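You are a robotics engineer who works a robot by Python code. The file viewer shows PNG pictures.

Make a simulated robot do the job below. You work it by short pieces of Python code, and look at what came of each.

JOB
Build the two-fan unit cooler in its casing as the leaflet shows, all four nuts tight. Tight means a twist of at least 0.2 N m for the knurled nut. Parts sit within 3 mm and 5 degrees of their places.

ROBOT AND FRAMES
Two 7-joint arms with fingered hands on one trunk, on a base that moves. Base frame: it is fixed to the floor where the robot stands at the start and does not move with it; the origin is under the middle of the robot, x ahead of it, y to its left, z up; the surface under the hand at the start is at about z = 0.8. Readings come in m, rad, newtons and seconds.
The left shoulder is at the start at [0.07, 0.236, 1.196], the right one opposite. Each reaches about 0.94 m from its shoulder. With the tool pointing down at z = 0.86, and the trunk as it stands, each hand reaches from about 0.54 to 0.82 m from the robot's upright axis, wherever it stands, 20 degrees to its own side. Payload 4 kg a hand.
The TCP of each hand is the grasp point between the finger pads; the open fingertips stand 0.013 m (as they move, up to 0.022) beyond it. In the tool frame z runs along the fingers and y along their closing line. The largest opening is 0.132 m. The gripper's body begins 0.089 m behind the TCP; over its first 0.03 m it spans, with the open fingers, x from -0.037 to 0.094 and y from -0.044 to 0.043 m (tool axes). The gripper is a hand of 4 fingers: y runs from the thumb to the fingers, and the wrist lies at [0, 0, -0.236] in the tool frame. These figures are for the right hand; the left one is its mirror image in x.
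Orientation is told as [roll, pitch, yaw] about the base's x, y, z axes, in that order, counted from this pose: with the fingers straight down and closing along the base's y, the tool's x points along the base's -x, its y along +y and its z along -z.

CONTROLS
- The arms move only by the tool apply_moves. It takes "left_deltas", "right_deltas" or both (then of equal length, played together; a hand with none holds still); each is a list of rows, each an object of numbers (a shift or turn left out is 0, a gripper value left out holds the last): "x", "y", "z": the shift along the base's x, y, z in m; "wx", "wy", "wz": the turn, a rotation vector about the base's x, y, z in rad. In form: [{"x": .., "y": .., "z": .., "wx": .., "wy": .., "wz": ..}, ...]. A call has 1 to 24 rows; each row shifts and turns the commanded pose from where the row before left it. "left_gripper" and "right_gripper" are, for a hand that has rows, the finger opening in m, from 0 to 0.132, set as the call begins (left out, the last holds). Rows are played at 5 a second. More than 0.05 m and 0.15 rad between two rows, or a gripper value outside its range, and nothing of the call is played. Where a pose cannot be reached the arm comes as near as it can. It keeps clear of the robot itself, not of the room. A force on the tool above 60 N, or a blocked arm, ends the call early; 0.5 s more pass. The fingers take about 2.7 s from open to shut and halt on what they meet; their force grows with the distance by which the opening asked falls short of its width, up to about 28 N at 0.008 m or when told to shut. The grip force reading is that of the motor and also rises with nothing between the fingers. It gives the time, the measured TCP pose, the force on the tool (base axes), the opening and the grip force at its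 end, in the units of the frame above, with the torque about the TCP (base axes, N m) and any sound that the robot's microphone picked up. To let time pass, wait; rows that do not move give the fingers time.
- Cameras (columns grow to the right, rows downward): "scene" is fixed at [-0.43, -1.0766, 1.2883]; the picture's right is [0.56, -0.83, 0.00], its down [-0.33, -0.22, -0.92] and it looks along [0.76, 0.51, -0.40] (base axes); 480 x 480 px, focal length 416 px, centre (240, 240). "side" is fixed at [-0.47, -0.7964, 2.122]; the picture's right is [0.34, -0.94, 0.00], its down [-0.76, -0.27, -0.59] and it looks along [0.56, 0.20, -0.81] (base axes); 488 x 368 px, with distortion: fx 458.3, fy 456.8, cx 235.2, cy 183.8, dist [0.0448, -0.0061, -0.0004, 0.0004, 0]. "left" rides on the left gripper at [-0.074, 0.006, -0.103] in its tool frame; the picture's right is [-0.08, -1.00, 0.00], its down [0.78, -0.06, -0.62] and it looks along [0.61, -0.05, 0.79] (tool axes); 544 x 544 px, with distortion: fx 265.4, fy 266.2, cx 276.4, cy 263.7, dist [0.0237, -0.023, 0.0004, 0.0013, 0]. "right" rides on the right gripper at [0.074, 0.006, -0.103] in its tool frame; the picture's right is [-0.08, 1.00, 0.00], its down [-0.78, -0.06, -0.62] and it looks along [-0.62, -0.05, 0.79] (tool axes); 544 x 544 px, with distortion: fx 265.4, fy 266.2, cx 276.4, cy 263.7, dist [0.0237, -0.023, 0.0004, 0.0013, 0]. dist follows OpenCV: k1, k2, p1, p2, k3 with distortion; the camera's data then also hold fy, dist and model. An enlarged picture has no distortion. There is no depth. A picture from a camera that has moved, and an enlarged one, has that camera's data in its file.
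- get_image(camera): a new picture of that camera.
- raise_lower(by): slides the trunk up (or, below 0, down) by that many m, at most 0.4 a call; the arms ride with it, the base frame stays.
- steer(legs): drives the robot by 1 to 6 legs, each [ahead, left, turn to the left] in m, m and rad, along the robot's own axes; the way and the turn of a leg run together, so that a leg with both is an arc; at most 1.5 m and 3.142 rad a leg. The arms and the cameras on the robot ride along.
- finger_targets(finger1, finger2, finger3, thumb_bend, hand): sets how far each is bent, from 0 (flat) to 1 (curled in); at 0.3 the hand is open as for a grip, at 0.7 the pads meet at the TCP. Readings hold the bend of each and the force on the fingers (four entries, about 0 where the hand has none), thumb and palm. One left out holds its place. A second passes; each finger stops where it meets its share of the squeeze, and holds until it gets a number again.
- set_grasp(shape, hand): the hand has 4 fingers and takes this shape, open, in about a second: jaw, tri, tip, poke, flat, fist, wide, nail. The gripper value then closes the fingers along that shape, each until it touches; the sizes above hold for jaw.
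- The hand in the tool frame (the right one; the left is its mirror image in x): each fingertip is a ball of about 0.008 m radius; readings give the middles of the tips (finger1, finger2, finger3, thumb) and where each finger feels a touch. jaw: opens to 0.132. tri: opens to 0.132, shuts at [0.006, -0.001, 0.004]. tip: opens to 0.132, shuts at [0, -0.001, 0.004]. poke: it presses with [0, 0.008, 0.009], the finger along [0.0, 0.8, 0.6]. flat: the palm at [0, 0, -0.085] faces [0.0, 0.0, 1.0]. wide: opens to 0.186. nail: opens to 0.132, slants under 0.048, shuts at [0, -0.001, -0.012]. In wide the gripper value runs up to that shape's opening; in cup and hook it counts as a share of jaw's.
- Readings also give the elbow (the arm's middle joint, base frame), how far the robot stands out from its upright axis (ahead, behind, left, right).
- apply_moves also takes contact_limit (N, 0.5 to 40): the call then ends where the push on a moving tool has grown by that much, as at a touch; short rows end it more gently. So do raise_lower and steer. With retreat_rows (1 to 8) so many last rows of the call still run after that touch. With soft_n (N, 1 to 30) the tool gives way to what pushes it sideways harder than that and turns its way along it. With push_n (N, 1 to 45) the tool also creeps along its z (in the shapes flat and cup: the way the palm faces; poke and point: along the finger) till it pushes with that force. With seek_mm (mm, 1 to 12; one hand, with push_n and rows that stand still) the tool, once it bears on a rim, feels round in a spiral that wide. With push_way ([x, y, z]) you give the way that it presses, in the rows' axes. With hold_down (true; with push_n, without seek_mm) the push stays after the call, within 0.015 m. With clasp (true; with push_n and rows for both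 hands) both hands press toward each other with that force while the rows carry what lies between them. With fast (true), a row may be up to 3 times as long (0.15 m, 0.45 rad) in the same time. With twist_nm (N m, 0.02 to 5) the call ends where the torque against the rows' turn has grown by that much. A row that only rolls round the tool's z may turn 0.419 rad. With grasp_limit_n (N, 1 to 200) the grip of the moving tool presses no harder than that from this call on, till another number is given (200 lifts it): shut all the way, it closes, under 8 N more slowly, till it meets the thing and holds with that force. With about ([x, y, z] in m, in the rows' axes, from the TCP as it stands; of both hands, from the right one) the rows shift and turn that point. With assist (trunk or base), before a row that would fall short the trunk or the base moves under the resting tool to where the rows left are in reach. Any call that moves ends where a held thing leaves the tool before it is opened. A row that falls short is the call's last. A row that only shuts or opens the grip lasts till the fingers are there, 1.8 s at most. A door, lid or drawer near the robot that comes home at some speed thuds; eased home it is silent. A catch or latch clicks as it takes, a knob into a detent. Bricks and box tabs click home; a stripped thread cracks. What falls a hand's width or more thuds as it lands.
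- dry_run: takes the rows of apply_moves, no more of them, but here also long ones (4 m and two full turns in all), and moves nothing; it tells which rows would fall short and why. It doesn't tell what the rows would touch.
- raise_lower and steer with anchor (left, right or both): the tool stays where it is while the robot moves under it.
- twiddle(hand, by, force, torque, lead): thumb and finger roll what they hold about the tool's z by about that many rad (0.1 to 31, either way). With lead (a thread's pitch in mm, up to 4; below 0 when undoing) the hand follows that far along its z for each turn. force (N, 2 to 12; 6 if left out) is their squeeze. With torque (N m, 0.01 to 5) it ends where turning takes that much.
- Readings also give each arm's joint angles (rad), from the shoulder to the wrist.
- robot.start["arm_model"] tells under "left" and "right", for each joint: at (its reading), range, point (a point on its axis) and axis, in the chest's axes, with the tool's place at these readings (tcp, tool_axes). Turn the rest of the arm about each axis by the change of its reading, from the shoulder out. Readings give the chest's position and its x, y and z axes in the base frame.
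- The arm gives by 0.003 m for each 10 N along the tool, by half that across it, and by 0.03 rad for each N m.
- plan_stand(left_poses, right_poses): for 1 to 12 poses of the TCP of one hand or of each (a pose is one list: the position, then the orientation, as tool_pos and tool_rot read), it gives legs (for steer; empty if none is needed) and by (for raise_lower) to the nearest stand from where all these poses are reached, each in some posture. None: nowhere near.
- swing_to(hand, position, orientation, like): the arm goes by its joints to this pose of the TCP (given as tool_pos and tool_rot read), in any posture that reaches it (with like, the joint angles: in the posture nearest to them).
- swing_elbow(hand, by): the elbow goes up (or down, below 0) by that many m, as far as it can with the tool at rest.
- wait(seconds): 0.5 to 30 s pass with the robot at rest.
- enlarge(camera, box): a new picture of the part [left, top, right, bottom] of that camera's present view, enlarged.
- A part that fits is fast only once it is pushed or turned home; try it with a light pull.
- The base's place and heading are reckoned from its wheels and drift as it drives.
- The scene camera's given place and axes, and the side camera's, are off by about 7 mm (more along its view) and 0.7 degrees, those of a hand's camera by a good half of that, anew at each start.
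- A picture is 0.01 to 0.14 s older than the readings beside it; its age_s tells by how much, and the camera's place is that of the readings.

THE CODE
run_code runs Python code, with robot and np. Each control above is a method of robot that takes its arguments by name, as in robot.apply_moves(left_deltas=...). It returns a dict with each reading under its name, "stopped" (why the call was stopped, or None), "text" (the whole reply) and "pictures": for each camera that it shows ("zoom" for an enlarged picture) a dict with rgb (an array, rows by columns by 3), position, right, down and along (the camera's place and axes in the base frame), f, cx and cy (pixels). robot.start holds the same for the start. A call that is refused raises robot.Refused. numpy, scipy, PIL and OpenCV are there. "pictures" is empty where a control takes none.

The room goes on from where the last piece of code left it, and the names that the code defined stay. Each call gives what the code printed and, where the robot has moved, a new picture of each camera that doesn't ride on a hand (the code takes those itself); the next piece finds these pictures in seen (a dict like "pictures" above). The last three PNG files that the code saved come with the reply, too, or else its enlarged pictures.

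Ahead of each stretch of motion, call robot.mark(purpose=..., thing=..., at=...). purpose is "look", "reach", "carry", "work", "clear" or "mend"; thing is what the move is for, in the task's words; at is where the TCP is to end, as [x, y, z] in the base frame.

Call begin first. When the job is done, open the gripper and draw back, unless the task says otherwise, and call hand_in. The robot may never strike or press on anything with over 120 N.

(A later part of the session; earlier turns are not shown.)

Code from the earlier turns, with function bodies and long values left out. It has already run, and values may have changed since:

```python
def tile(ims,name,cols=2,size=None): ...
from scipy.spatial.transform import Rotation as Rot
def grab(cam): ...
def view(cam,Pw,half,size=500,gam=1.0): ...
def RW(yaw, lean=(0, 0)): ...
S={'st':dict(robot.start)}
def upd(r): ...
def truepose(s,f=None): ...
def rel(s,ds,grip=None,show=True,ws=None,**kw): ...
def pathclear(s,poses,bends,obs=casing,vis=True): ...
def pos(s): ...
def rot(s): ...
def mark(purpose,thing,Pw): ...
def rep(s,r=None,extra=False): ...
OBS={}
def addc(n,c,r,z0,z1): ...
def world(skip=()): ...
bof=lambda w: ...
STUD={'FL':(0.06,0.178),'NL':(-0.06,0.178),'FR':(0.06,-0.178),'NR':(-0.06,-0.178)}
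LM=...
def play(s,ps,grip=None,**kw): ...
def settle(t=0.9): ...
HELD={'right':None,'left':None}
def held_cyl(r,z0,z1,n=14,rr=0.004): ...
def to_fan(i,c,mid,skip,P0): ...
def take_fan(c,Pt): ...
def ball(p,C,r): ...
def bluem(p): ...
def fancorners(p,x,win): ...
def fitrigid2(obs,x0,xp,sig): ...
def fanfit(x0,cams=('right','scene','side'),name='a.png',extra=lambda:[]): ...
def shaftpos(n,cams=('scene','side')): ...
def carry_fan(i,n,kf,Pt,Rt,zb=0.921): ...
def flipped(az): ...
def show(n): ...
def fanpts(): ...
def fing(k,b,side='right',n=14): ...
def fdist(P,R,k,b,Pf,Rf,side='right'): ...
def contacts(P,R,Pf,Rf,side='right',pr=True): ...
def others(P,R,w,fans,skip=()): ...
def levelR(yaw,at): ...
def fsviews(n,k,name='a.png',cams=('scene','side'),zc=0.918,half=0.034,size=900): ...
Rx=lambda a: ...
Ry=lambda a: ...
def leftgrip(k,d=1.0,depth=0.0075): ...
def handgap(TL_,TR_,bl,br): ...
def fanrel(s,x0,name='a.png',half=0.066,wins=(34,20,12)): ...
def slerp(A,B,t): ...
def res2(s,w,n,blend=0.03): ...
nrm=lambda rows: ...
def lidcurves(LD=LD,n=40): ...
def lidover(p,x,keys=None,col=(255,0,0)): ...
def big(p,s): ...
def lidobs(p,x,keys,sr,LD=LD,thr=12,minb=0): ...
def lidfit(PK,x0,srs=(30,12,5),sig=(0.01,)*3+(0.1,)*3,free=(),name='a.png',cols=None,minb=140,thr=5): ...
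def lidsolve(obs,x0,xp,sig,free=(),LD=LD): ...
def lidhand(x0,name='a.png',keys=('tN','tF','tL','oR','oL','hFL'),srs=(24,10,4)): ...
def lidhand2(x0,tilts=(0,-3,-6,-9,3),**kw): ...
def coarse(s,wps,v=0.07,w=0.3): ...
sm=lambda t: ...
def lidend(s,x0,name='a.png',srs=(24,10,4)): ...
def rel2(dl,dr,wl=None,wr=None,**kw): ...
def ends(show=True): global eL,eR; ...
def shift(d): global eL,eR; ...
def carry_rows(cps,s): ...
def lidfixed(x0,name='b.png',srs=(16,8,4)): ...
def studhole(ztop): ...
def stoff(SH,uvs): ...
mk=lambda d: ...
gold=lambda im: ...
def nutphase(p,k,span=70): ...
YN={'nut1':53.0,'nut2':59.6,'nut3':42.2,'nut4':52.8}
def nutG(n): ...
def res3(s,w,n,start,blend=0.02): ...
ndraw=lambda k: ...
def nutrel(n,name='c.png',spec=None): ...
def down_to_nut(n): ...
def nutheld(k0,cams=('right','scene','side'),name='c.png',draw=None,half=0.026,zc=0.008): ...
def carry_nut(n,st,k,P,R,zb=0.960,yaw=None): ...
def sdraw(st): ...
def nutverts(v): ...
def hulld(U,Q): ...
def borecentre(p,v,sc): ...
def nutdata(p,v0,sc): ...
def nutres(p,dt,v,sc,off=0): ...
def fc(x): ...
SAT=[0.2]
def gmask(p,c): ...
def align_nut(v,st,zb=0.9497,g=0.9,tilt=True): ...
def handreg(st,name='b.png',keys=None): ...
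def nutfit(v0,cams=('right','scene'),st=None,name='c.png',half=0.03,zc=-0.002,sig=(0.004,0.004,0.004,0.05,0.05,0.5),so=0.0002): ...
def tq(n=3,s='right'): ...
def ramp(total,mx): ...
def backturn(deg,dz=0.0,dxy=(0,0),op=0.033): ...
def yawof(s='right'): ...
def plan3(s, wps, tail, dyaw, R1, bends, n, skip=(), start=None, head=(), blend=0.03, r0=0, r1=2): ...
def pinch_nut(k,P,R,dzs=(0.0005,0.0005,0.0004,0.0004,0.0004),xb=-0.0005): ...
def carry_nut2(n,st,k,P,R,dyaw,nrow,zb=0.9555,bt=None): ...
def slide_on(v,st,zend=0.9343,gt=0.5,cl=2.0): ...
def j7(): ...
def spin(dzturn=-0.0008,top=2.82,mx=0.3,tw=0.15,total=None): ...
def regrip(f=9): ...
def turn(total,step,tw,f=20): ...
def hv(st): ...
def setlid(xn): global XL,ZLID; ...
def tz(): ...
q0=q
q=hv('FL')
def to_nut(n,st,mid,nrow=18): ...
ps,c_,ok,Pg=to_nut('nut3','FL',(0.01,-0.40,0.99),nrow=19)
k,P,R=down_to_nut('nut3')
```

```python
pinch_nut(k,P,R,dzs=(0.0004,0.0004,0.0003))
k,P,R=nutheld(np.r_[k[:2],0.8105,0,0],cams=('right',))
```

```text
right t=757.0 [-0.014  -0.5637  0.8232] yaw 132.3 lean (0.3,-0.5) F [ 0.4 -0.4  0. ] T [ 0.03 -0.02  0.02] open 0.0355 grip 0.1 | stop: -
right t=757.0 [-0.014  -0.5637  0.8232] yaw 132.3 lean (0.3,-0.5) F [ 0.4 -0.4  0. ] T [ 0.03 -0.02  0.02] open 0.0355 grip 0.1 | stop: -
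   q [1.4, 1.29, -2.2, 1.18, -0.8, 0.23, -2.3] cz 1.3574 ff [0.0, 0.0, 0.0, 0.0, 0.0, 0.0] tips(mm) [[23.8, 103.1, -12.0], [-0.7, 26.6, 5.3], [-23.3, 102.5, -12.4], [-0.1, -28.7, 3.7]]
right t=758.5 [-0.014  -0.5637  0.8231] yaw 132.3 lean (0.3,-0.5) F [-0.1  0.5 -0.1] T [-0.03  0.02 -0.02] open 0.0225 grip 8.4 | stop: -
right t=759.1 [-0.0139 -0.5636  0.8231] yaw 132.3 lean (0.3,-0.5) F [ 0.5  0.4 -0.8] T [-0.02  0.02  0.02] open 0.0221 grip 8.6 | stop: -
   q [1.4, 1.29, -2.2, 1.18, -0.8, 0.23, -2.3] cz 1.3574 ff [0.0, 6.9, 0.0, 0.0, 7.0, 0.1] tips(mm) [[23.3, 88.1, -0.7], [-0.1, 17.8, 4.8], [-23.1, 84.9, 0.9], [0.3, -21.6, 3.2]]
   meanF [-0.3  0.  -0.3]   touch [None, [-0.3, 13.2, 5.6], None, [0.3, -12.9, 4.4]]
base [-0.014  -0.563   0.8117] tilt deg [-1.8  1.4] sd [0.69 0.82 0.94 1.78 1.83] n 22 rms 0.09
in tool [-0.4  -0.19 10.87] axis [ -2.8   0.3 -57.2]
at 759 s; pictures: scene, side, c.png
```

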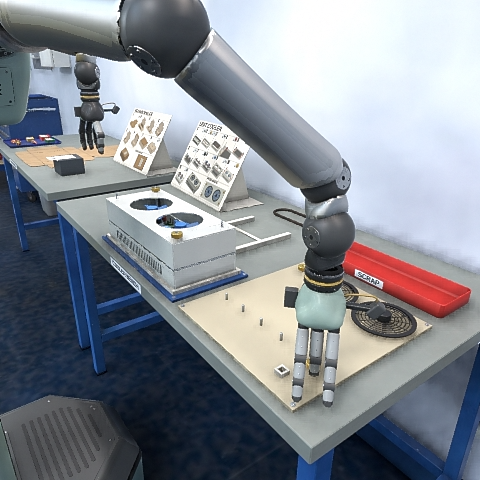

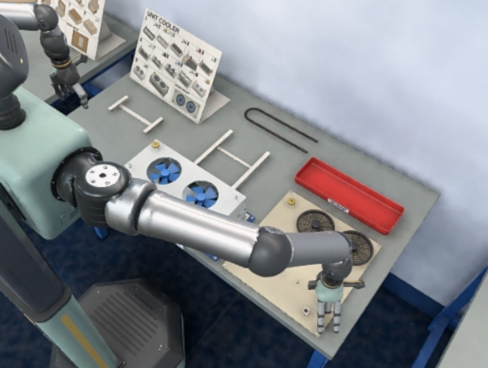

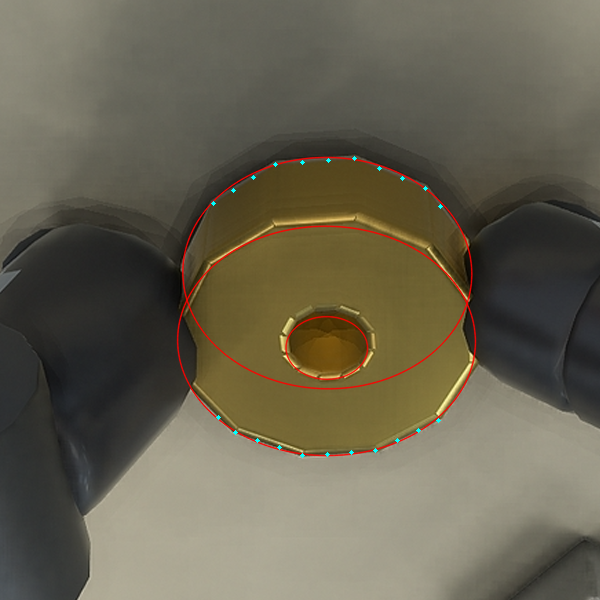

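```python
def carry_nut2(n,st,dyaw,nrow,zb=0.9555,bt=(0,-0.0006,0.0122),tl=(0.007,0.002),zt=0.992):
    bt=np.array(bt); Rn=RW(yawof()+dyaw); P=pos('right')
    Hh=np.r_[STUD[st],zb]-Rn@bt; top=Hh+[0,0,sum(tl)]
    HELD['right']=held_cyl(0.013,0.0,0.013); OBS.pop(n,None)
    if n in LM: LM.remove(n)
    dxy=top[:2]-P[:2]; u=dxy/np.linalg.norm(dxy); t=max(0.0,(-0.31-P[1])/dxy[1])
    if P[0]>0.15: t=0.3
    wps=[np.r_[P[:2]+dxy*t*0.12,0.875],np.r_[P[:2]+dxy*t,zt],np.r_[top[:2]-u*0.02,zt],top]
    ps,c_,ok=plan3('right',wps,tl,dyaw,Rn,[0.25,bof(0.022),0.25,bof(0.022)],nrow,skip=('board','stud'+st),head=(0.004,0.009),blend=0.025,r0=2,r1=1)
    return ps,c_,ok,bt,Hh
ps,c_,ok,bt,Hh=carry_nut2('nut3','NL',140,20)
assert ok and c_>0.006
mark('carry','knurled nut 3 onto its stud',np.r_[STUD['NL'],0.947])
play('right',ps,grasp_limit_n=10); settle(); rep('right',extra=True)
SAT[0]=0.2
P2,R2=truepose('right',grab('right')); k0=P2+R2@bt
v,P,R=nutfit(np.r_[k0,0,0,np.radians(yawof()%30)],st='NL',zc=0.0)
```

```text
24 rows; step 0.0431 turn 0.124; clearance (0.0175, 'holder') [-0.014 -0.564  0.824] every row is in reach
right t=764.9 [-0.0608  0.178   0.9668] yaw -87.3 lean (-0.1,-0.2) F [ 0.3  0.1 -0.5] T [-0.01  0.02 -0.02] open 0.0222 grip 10.1 | stop: -
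right t=764.9 [-0.0608  0.178   0.9668] yaw -87.3 lean (-0.1,-0.2) F [ 0.3  0.1 -0.5] T [-0.01  0.02 -0.02] open 0.0222 grip 10.1 | stop: -
   q [1.71, -0.12, -1.95, 1.86, -1.15, 0.02, -2.79] cz 1.3603 ff [0.1, 8.5, 0.0, 0.1, 8.6, 0.0] tips(mm) [[22.6, 89.3, -0.6], [-0.1, 17.8, 4.8], [-23.2, 76.6, 3.0], [-0.6, -20.1, 2.6]]
   touch [None, [-0.8, 13.2, 5.0], None, [0.5, -13.0, 2.8]]
hand offset [-0.3  -1.89 -0.08] [0.1  0.04 0.24] sd [0.05 0.12 0.09] [0.03 0.06 0.02] n 162 inl 148 med 0.08 {}
nut base [-0.0599  0.1797  0.957 ] tilt [0.8 0.7] phase 0.3 sd [0.25 0.39 0.4  0.92 0.85 1.26] | in tool [-1.12  0.06 11.5 ] [0.9 1. ]
at 765 s; pictures: scene, side, b.png, c.png
```

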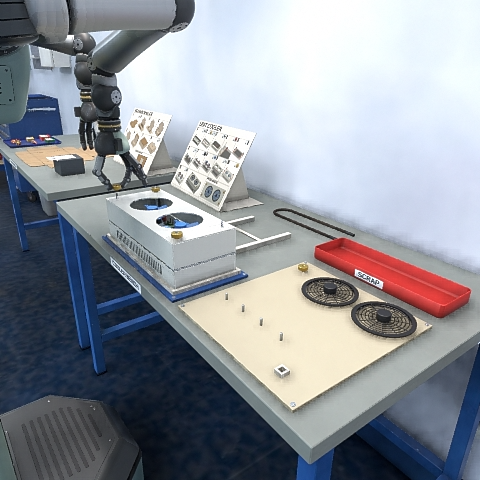

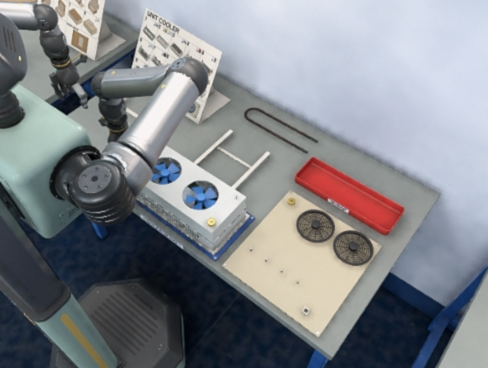

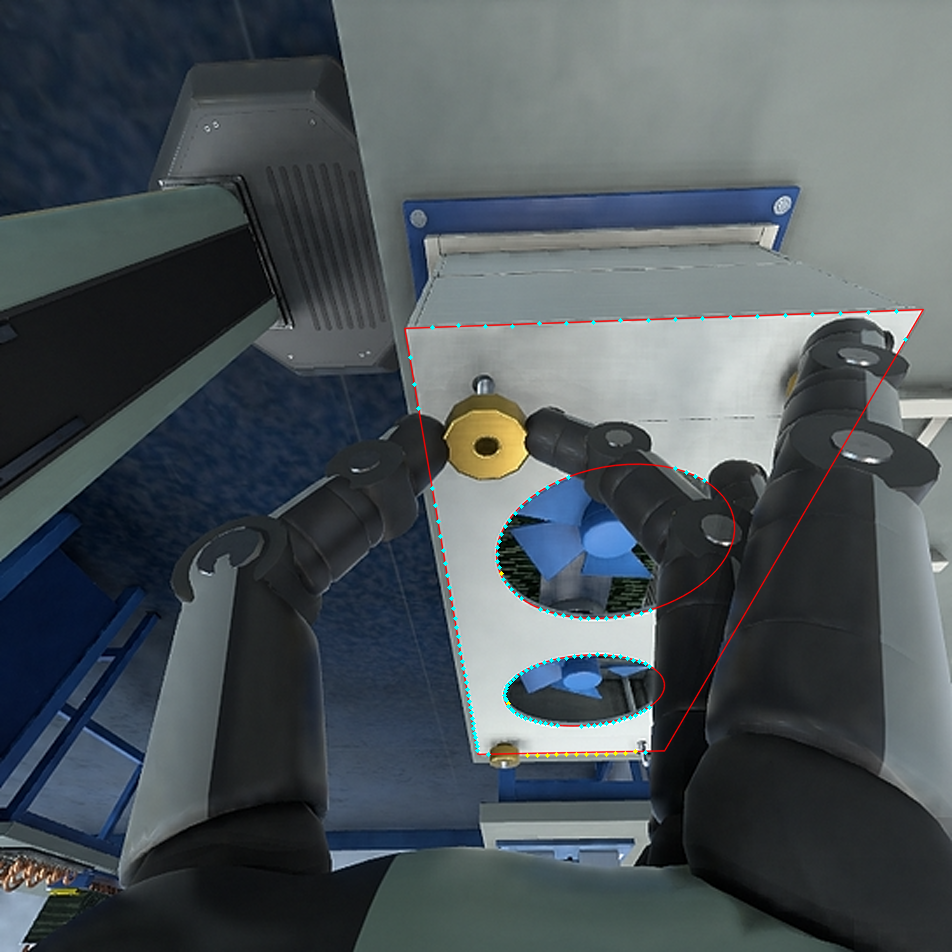

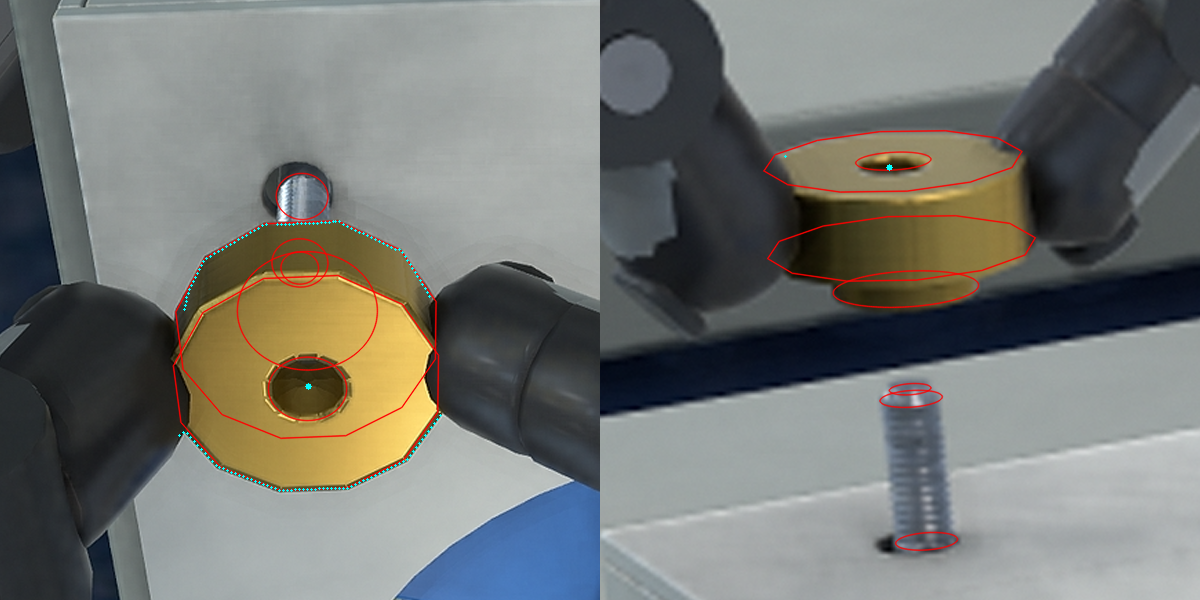

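```python
v[2]-=0.0003
v,P,R=slide_on(v,'NL',zend=0.9341,gt=0.3)
```

```text
[-0.91 -0.79 -0.01] [ 0.1976 -0.234   0.    ]
right t=768.5 [-0.0612  0.1762  0.9474] yaw -87.3 lean (-0.4,-0.5) F [-1.6  1.2 -1. ] T [ 0.02 -0.02  0.02] open 0.0221 grip 7.5 | stop: stopped in row 15 (right hand): the force on the tool changed by as much as was asked; the commanded pose now 
19 rows
right t=768.5 [-0.0612  0.1762  0.9474] yaw -87.3 lean (-0.4,-0.5) F [-1.6  1.2 -1. ] T [ 0.02 -0.02  0.02] open 0.0221 grip 7.5 | stop: stopped in row 15 (right hand): the force on the tool changed by as much as was asked; the commanded pose now 
   q [1.67, -0.12, -1.98, 1.84, -1.13, -0.03, -2.8] cz 1.3603 ff [0.0, 5.8, 0.0, 0.1, 7.3, 0.0] tips(mm) [[22.6, 89.3, -0.6], [-0.1, 17.8, 4.8], [-23.2, 76.6, 3.0], [-0.1, -21.8, 2.8]]
   touch [None, [-2.0, 12.7, 4.8], None, [0.6, -12.8, 3.3]]
hand offset [-0.99 -1.65 -1.08] [-0.01  0.11  0.2 ] sd [0.06 0.14 0.09] [0.03 0.06 0.03] n 123 inl 120 med 0.09 {}
nut base [-0.0609  0.1789  0.9355] tilt [-0.2  1. ] phase 27.3 sd [0.21 0.29 0.2  0.7  0.82 1.92] | in tool [-1.31 -0.37 11.81] [1.5 0.2]
at 768 s; pictures: scene, side, b.png, c.png
```

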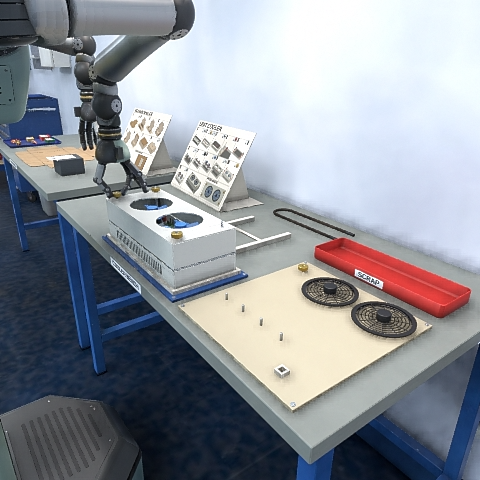

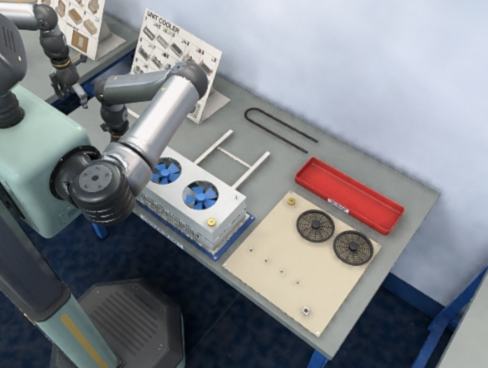

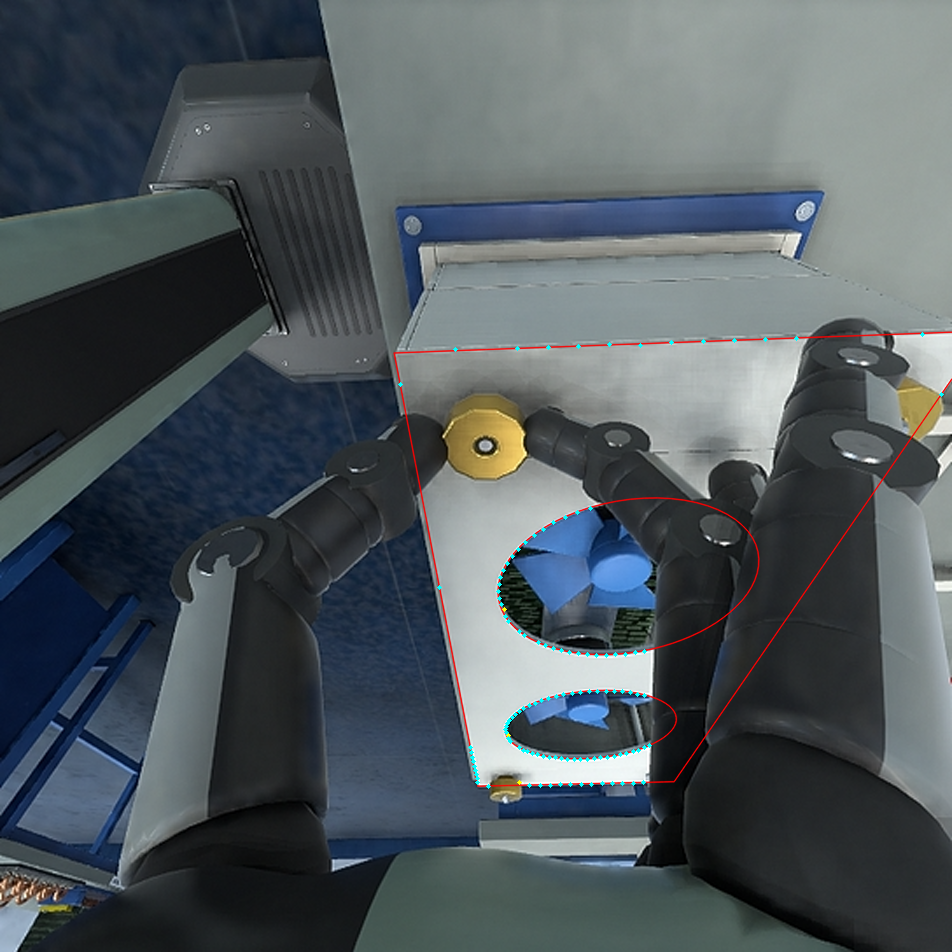

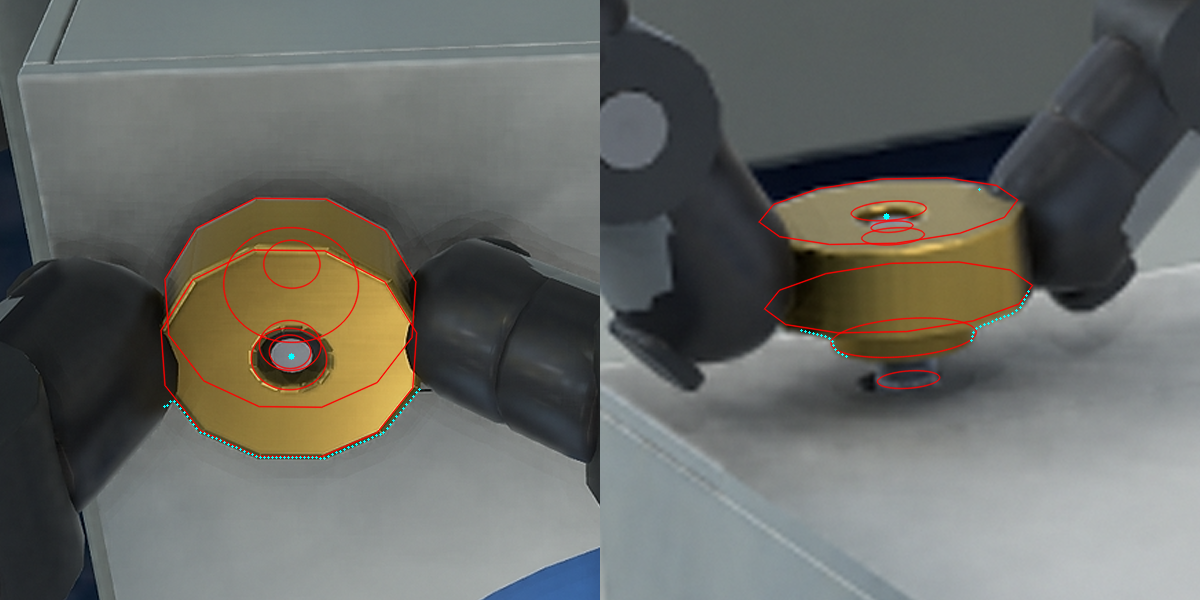

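```python
mark('work','knurled nut 3',np.r_[STUD['NL'],0.944]); HELD['right']=None
ST='NL'; pA=view('scene',np.r_[STUD[ST],0.938],0.022,800)
TT=0; a,r=spin(dzturn=-0.0012,top=2.88); TT+=a
def cmp():
    p=view('scene',np.r_[STUD[ST],0.938],0.022,800); tile([pA['rgb'],p['rgb']],'a.png',2); print('turns',TT/6.283,'j7',j7())
cmp()
```

```text
right t=773.1 [-0.0623  0.1774  0.945 ] yaw -53.3 lean (0.3,-0.5) F [-1.  -1.5 -1.1] T [ 0.03 -0.01  0.  ] open 0.0223 grip 9.6 | stop: -
right t=773.1 [-0.0623  0.1774  0.945 ] yaw -53.3 lean (0.3,-0.5) F [-1.  -1.5 -1.1] T [ 0.03 -0.01  0.  ] open 0.0223 grip 9.6 | stop: -
   q [1.56, -0.08, -1.88, 1.82, -1.26, -0.09, 2.83] cz 1.3608 ff [0.0, 8.0, 0.1, 0.0, 10.3, 0.0] tips(mm) [[23.6, 78.8, 3.3], [-0.1, 17.8, 4.8], [-24.0, 76.6, 3.6], [0.1, -19.9, 3.0]]
   touch [None, [-1.4, 12.7, 4.6], None, [1.6, -13.3, 3.3]]
turns 0.9045042177303835 j7 2.829
at 773 s; pictures: scene, side, a.png
```

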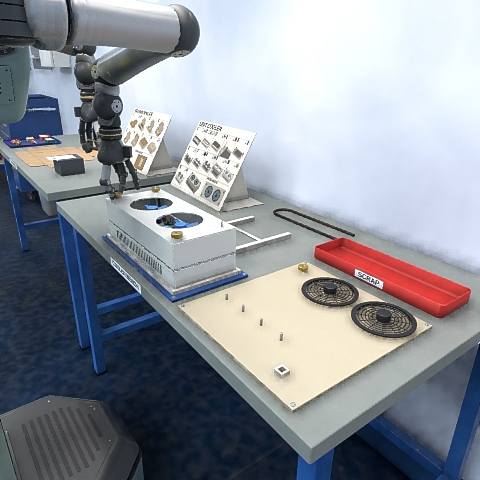

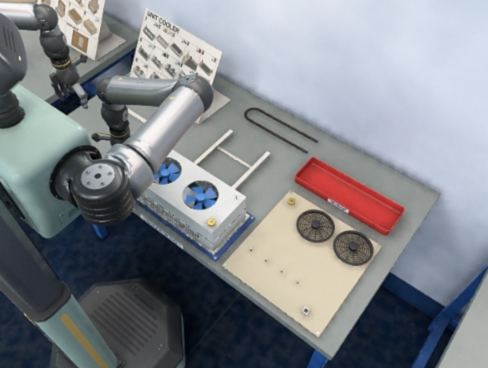

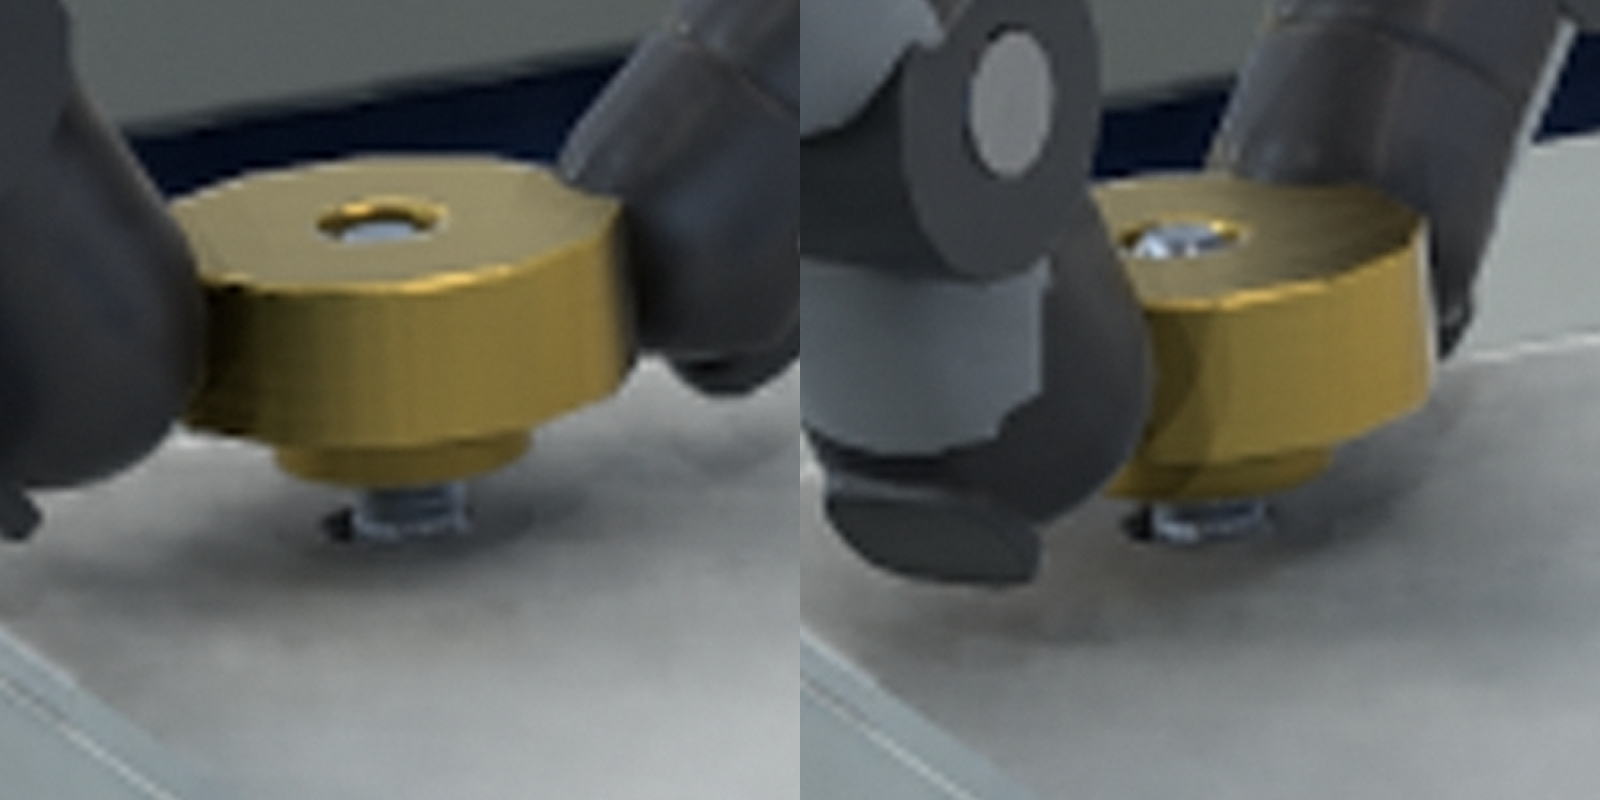

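```python
def regrip(f=9,ymax=0.088):
    rel('right',[(0,0,0)],grip=0.0,grasp_limit_n=f,show=False)
    for i in range(3):
        tp=np.array(S['st']['right_fingertips'])
        if S['st']['right_gripper_force']>0.75*f and max(tp[0,1],tp[2,1])<ymax: break
        upd(robot.wait(seconds=0.5))
    rep('right',extra=True)
backturn(330,dz=0.0); print(j7())
regrip(9,0.092)
a,r=spin(total=np.radians(330),dzturn=-0.0005); TT+=a
cmp()
assert not r['stopped']
backturn(330,dz=-0.0003); print(j7())
regrip(9,0.092)
a,r=spin(total=np.radians(330),dzturn=-0.0004); TT+=a
cmp()
```

```text
right t=778.6 [-0.0608  0.1778  0.9453] yaw -82.9 lean (-0.3,-0.5) F [0.6 0.3 0.3] T [0.02 0.02 0.02] open 0.0331 grip 0.1 | stop: -
-2.772
right t=780.6 [-0.0609  0.1772  0.9453] yaw -83.2 lean (-0.3,-0.5) F [ 0.   1.5 -0.1] T [0.   0.02 0.03] open 0.0192 grip 8.9 | stop: -
   q [1.87, -0.24, -2.18, 1.87, -0.84, 0.09, -2.77] cz 1.3619 ff [0.1, 7.9, 0.1, 0.0, 8.3, 0.0] tips(mm) [[23.1, 85.6, 0.0], [-0.4, 17.0, 4.2], [-23.2, 83.8, 1.8], [0.1, -20.2, 4.4]]
   meanF [-0.5  0.9 -0. ]   touch [None, [1.1, 10.0, 4.9], None, [0.2, -13.0, 2.9]]
right t=785.7 [-0.0605  0.1776  0.9451] yaw -53.0 lean (0.2,-0.8) F [-1.3  0.2  0. ] T [0.03 0.   0.  ] open 0.0203 grip 8.9 | stop: -
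right t=785.7 [-0.0605  0.1776  0.9451] yaw -53.0 lean (0.2,-0.8) F [-1.3  0.2  0. ] T [0.03 0.   0.  ] open 0.0203 grip 8.9 | stop: -
   q [1.54, -0.07, -1.86, 1.82, -1.28, -0.1, 2.82] cz 1.3579 ff [0.0, 7.9, 0.0, 0.0, 8.0, 0.0] tips(mm) [[22.8, 79.2, 4.0], [-0.4, 17.0, 4.2], [-23.3, 78.7, 3.1], [0.4, -20.3, 2.4]]
   touch [None, [0.2, 11.7, 5.1], None, [0.4, -13.6, 3.4]]
turns 1.82119792003522 j7 2.819
right t=792.4 [-0.0604  0.177   0.9474] yaw -82.9 lean (-0.2,-0.8) F [ 0.  -0.4  0.1] T [0.02 0.02 0.  ] open 0.0313 grip 0.0 | stop: -
-2.765
right t=794.2 [-0.0597  0.1783  0.9451] yaw -83.1 lean (-0.2,-0.5) F [ 0.9  0.1 -1. ] T [ 0.   -0.01 -0.05] open 0.0198 grip 8.7 | stop: -
   q [1.89, -0.25, -2.19, 1.87, -0.82, 0.09, -2.76] cz 1.3619 ff [0.1, 8.2, 0.0, 0.0, 8.0, 0.1] tips(mm) [[22.7, 82.3, 1.2], [-0.3, 17.2, 5.1], [-22.6, 83.9, 0.4], [0.0, -19.8, 2.9]]
   meanF [0.5 0.2 0.1]   touch [None, [2.0, 11.4, 4.7], None, [-0.6, -12.8, 3.1]]
right t=798.8 [-0.0598  0.1779  0.9448] yaw -53.2 lean (0.4,-0.6) F [-1.  -1.9  0.5] T [-0.01 -0.    0.  ] open 0.0192 grip 9.3 | stop: -
right t=798.8 [-0.0598  0.1779  0.9448] yaw -53.2 lean (0.4,-0.6) F [-1.  -1.9  0.5] T [-0.01 -0.    0.  ] open 0.0192 grip 9.3 | stop: -
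   q [1.55, -0.08, -1.87, 1.81, -1.27, -0.09, 2.82] cz 1.3607 ff [0.0, 7.3, 0.0, 0.0, 9.2, 0.0] tips(mm) [[23.5, 78.6, 3.9], [-0.3, 17.2, 5.1], [-22.6, 83.9, 0.4], [-0.4, -20.5, 4.0]]
   touch [None, [0.7, 10.7, 4.1], None, [-0.1, -13.0, 3.6]]
turns 2.7378916223400567 j7 2.817
at 799 s; pictures: scene, side, a.png
```

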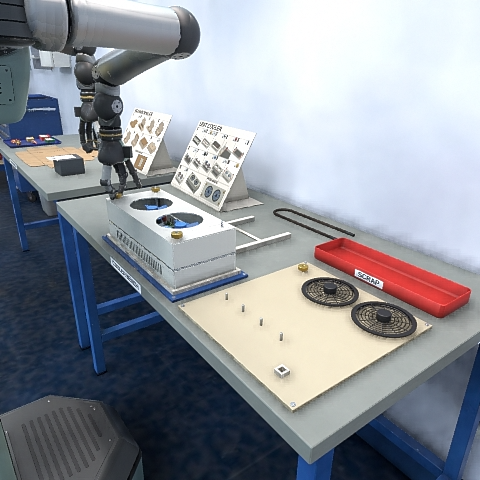

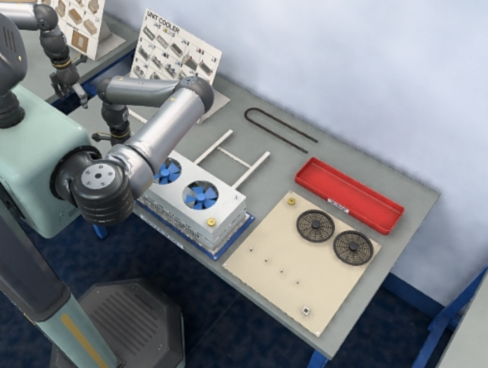

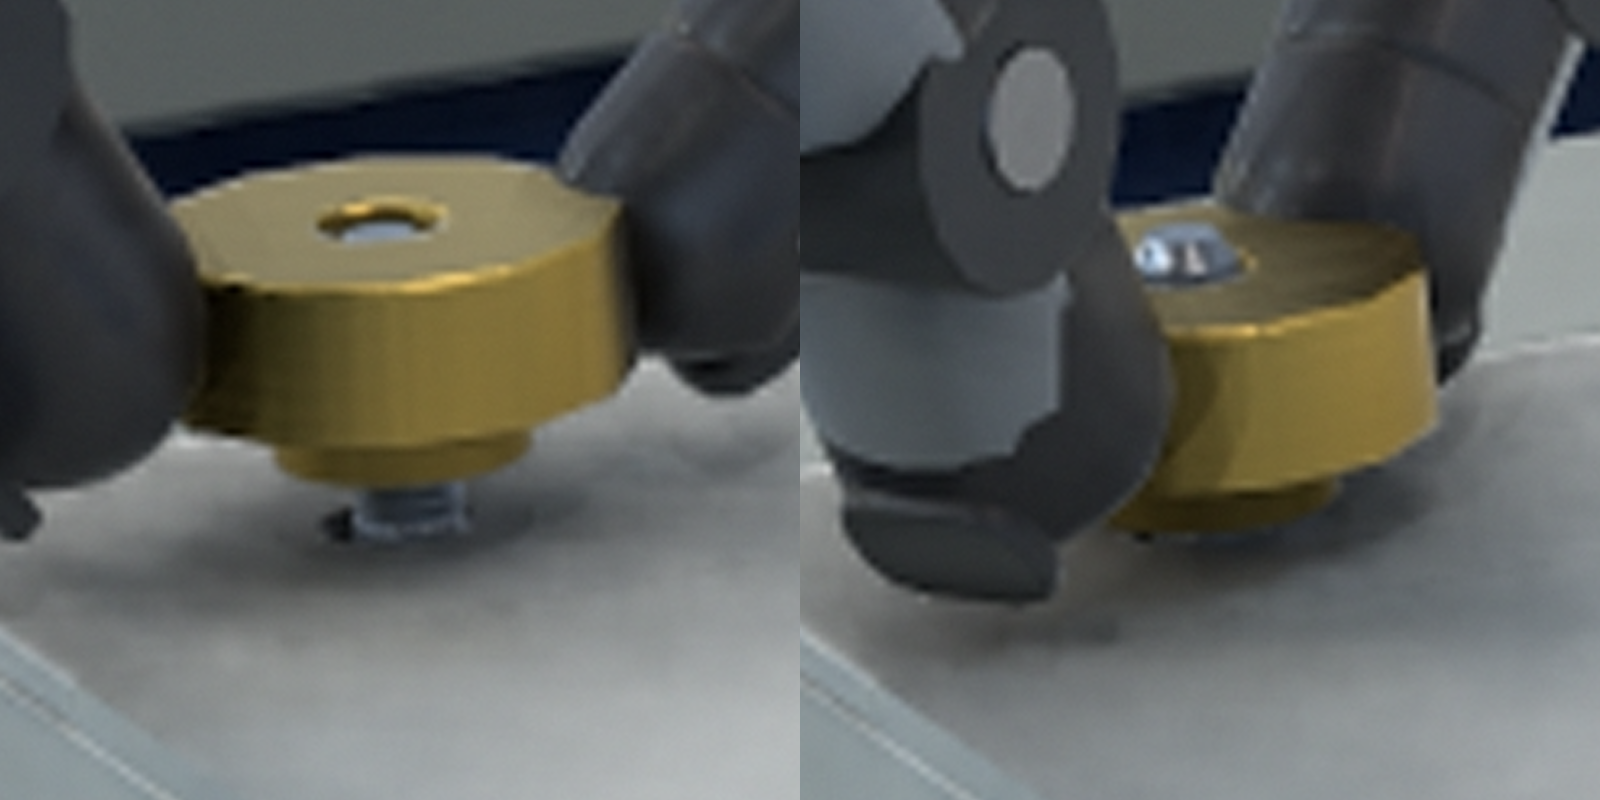

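```python
backturn(332,dz=-0.0007); print(j7())
regrip(9,0.092)
a,r=spin(total=np.radians(333),dzturn=-0.0002); TT+=a
cmp()
assert not r['stopped']
backturn(333,dz=0.0); print(j7()); settle(); rep('right',extra=True)
v,P,R=nutfit(np.r_[STUD[ST],0.9318,0,0,np.radians(yawof()%30)],st=ST,zc=0.004,sig=(0.004,0.004,0.004,0.005,0.005,0.5)); print(P,pos('right'),np.round(R.T@(np.r_[STUD[ST],0.94]-P)*1000,2))
```

```text
right t=804.4 [-0.0599  0.1778  0.9453] yaw -81.0 lean (-0.2,-0.4) F [-0.7 -0.2 -0.2] T [-0.02 -0.02  0.  ] open 0.0313 grip 0.0 | stop: -
-2.808
right t=806.2 [-0.06    0.1776  0.945 ] yaw -81.3 lean (-0.3,-0.3) F [-1.3 -0.9  0. ] T [-0.03  0.04 -0.01] open 0.0207 grip 9.0 | stop: -
   q [1.87, -0.23, -2.17, 1.87, -0.86, 0.09, -2.8] cz 1.3609 ff [0.0, 7.8, 0.0, 0.1, 9.2, 0.0] tips(mm) [[23.1, 83.7, 1.4], [0.0, 17.5, 5.4], [-22.8, 83.3, 1.1], [0.1, -20.0, 4.0]]
   meanF [-1.2 -0.1  0.2]   touch [None, [0.6, 13.1, 4.7], None, [-1.3, -13.2, 3.9]]
right t=811.0 [-0.0616  0.1767  0.9465] yaw -54.3 lean (-0.0,-0.2) F [-2.1 -0.2  0.3] T [0.   0.   0.02] open 0.0207 grip 9.0 | stop: -
right t=811.0 [-0.0616  0.1767  0.9465] yaw -54.3 lean (-0.0,-0.2) F [-2.1 -0.2  0.3] T [0.   0.   0.02] open 0.0207 grip 9.0 | stop: -
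   q [1.58, -0.09, -1.89, 1.82, -1.25, -0.08, 2.86] cz 1.3559 ff [0.1, 7.5, 0.0, 0.0, 9.8, 0.1] tips(mm) [[23.2, 76.9, 2.9], [0.1, 16.5, 4.9], [-23.9, 79.4, 3.2], [0.0, -18.8, 3.0]]
   touch [None, [-0.8, 11.9, 4.3], None, [-0.2, -13.1, 3.7]]
turns 3.662918903756755 j7 2.857
right t=816.6 [-0.0611  0.1791  0.945 ] yaw -81.0 lean (-0.3,-0.5) F [ 0.4  0.3 -0.1] T [-0.02  0.03  0.02] open 0.0329 grip 0.1 | stop: -
-2.813
right t=816.6 [-0.0611  0.1791  0.945 ] yaw -81.0 lean (-0.3,-0.5) F [ 0.4  0.3 -0.1] T [-0.02  0.03  0.02] open 0.0329 grip 0.1 | stop: -
   q [1.86, -0.23, -2.16, 1.87, -0.87, 0.08, -2.81] cz 1.3607 ff [0.0, 0.1, 0.0, 0.1, 0.1, 0.0] tips(mm) [[22.6, 100.3, -9.5], [0.1, 24.1, 4.8], [-22.5, 102.1, -11.5], [0.3, -25.9, 4.1]]
hand offset [ 0.8  -2.22 -0.46] [0.07 0.06 0.23] sd [0.04 0.13 0.08] [0.02 0.05 0.02] n 187 inl 183 med 0.10 {}
nut base [-0.0609  0.1787  0.9316] tilt [0.1 0.3] phase 11.5 sd [0.16 0.25 0.18 0.25 0.26 0.94] | in tool [-1.9  -0.81 14.58] [0.6 0.5]
[-0.0605  0.1806  0.9462] [-0.0611  0.1791  0.945 ] [-1.69 -0.67  6.17]
at 817 s; pictures: scene, side, a.png, b.png, c.png
```

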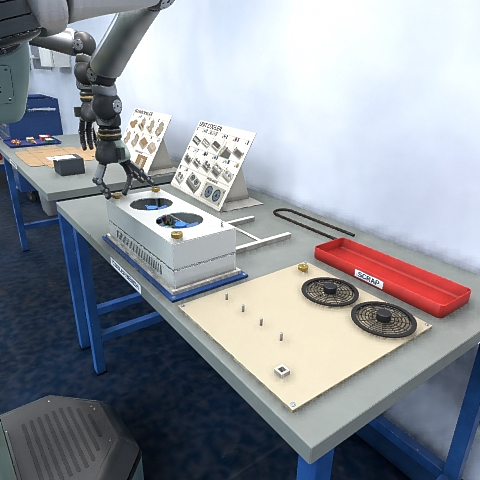

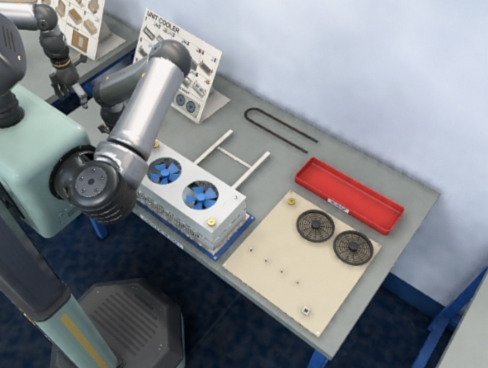

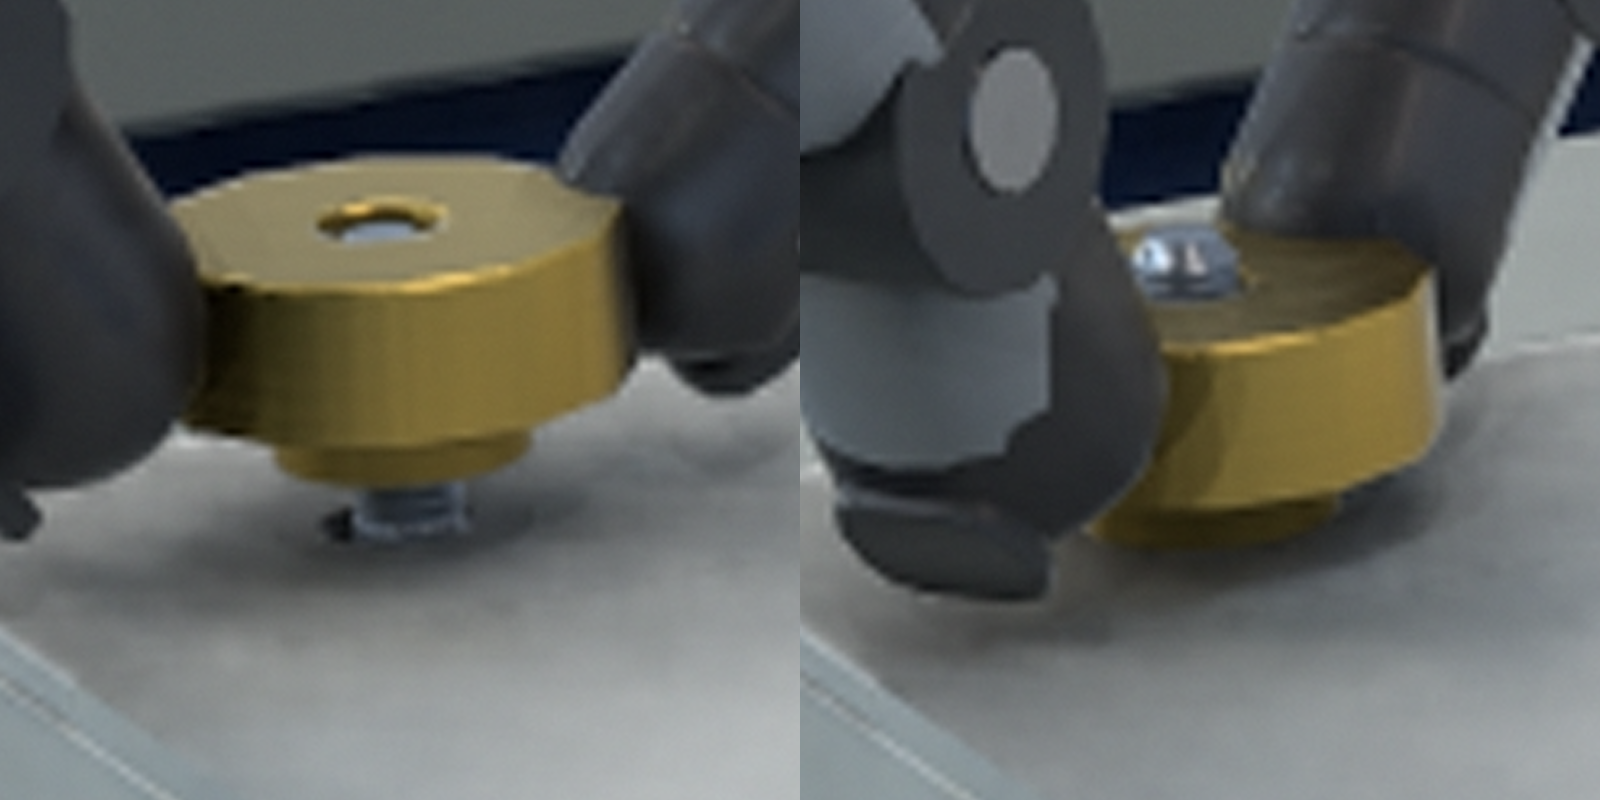

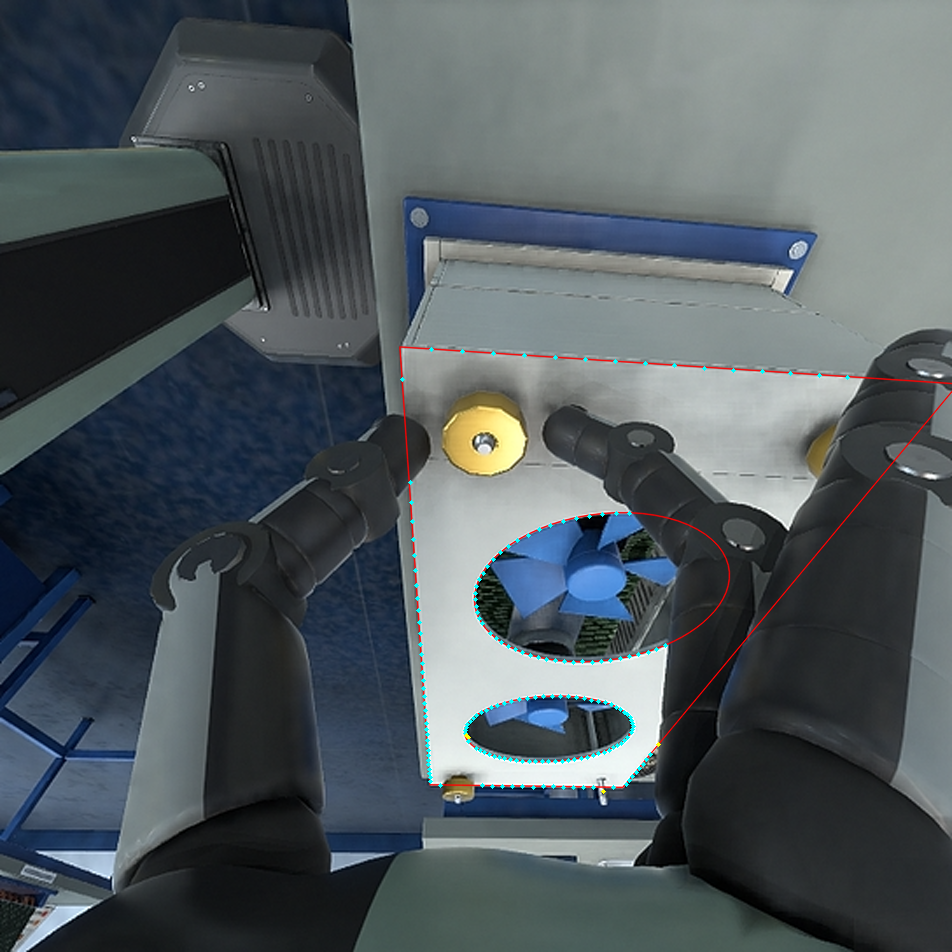

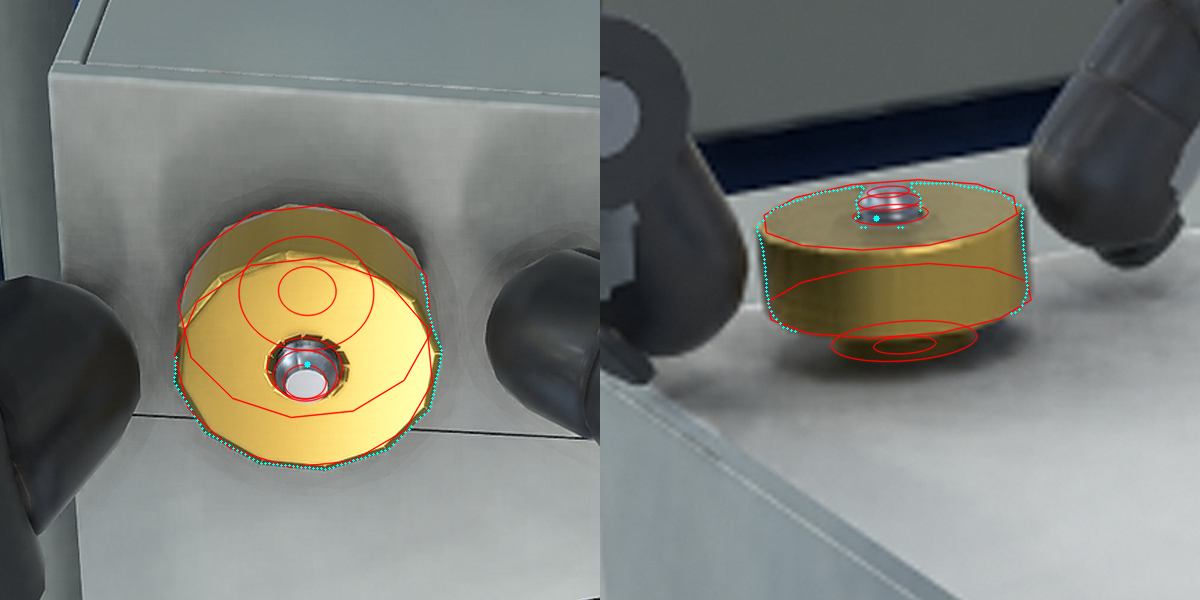

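```python
Rt=RW(yawof()); w=Rot.from_matrix(Rt@rot('right').T).as_rotvec()
d=np.array([-0.0005,-0.0007,-0.0017]); fr=(0.4,0.35,0.25)
r=rel('right',[d*f for f in fr],ws=[w*f for f in fr],grip=0.029)
regrip(28,0.092)
a,r=spin(total=np.radians(140),dzturn=0,tw=0.14,mx=0.22); TT+=a
q=hv(ST); tile([q['rgb']],'b.png',1); print(TT/6.283)
```

```text
right t=817.7 [-0.0605  0.1769  0.9437] yaw -81.1 lean (0.1,0.0) F [0.6 0.4 0.2] T [-0.02  0.    0.01] open 0.0277 grip 0.1 | stop: -
right t=819.0 [-0.0618  0.178   0.9432] yaw -81.1 lean (0.1,0.0) F [-1.3  0.3 -0.4] T [ 0.03 -0.02 -0.02] open 0.0191 grip 27.9 | stop: -
   q [1.85, -0.23, -2.16, 1.86, -0.87, 0.09, -2.81] cz 1.3607 ff [0.1, 24.5, 0.0, 0.0, 26.2, 0.0] tips(mm) [[23.6, 90.0, -1.9], [0.0, 17.7, 4.8], [-23.2, 90.9, -3.2], [0.5, -17.9, 2.4]]
   meanF [-0.6 -0.1  0. ]   touch [None, [0.9, 12.5, 4.6], None, [-1.2, -11.9, 3.5]]
right t=822.8 [-0.0613  0.1779  0.9434] yaw 139.2 lean (0.3,0.2) F [-1.1 -1.3 -2.1] T [-0.03  0.03  0.01] open 0.0193 grip 27.9 | stop: -
right t=822.8 [-0.0613  0.1779  0.9434] yaw 139.2 lean (0.3,0.2) F [-1.1 -1.3 -2.1] T [-0.03  0.03  0.01] open 0.0193 grip 27.9 | stop: -
   q [1.56, -0.09, -1.89, 1.8, -1.26, -0.08, -0.53] cz 1.3607 ff [0.0, 25.3, 0.0, 0.1, 24.4, 0.0] tips(mm) [[22.9, 78.1, 4.5], [0.0, 17.7, 4.8], [-23.1, 77.2, 4.3], [0.0, -18.4, 3.4]]
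   touch [None, [-0.1, 12.5, 5.0], None, [-1.7, -12.3, 2.2]]
4.051819262310322
at 823 s; pictures: scene, side, b.png
```

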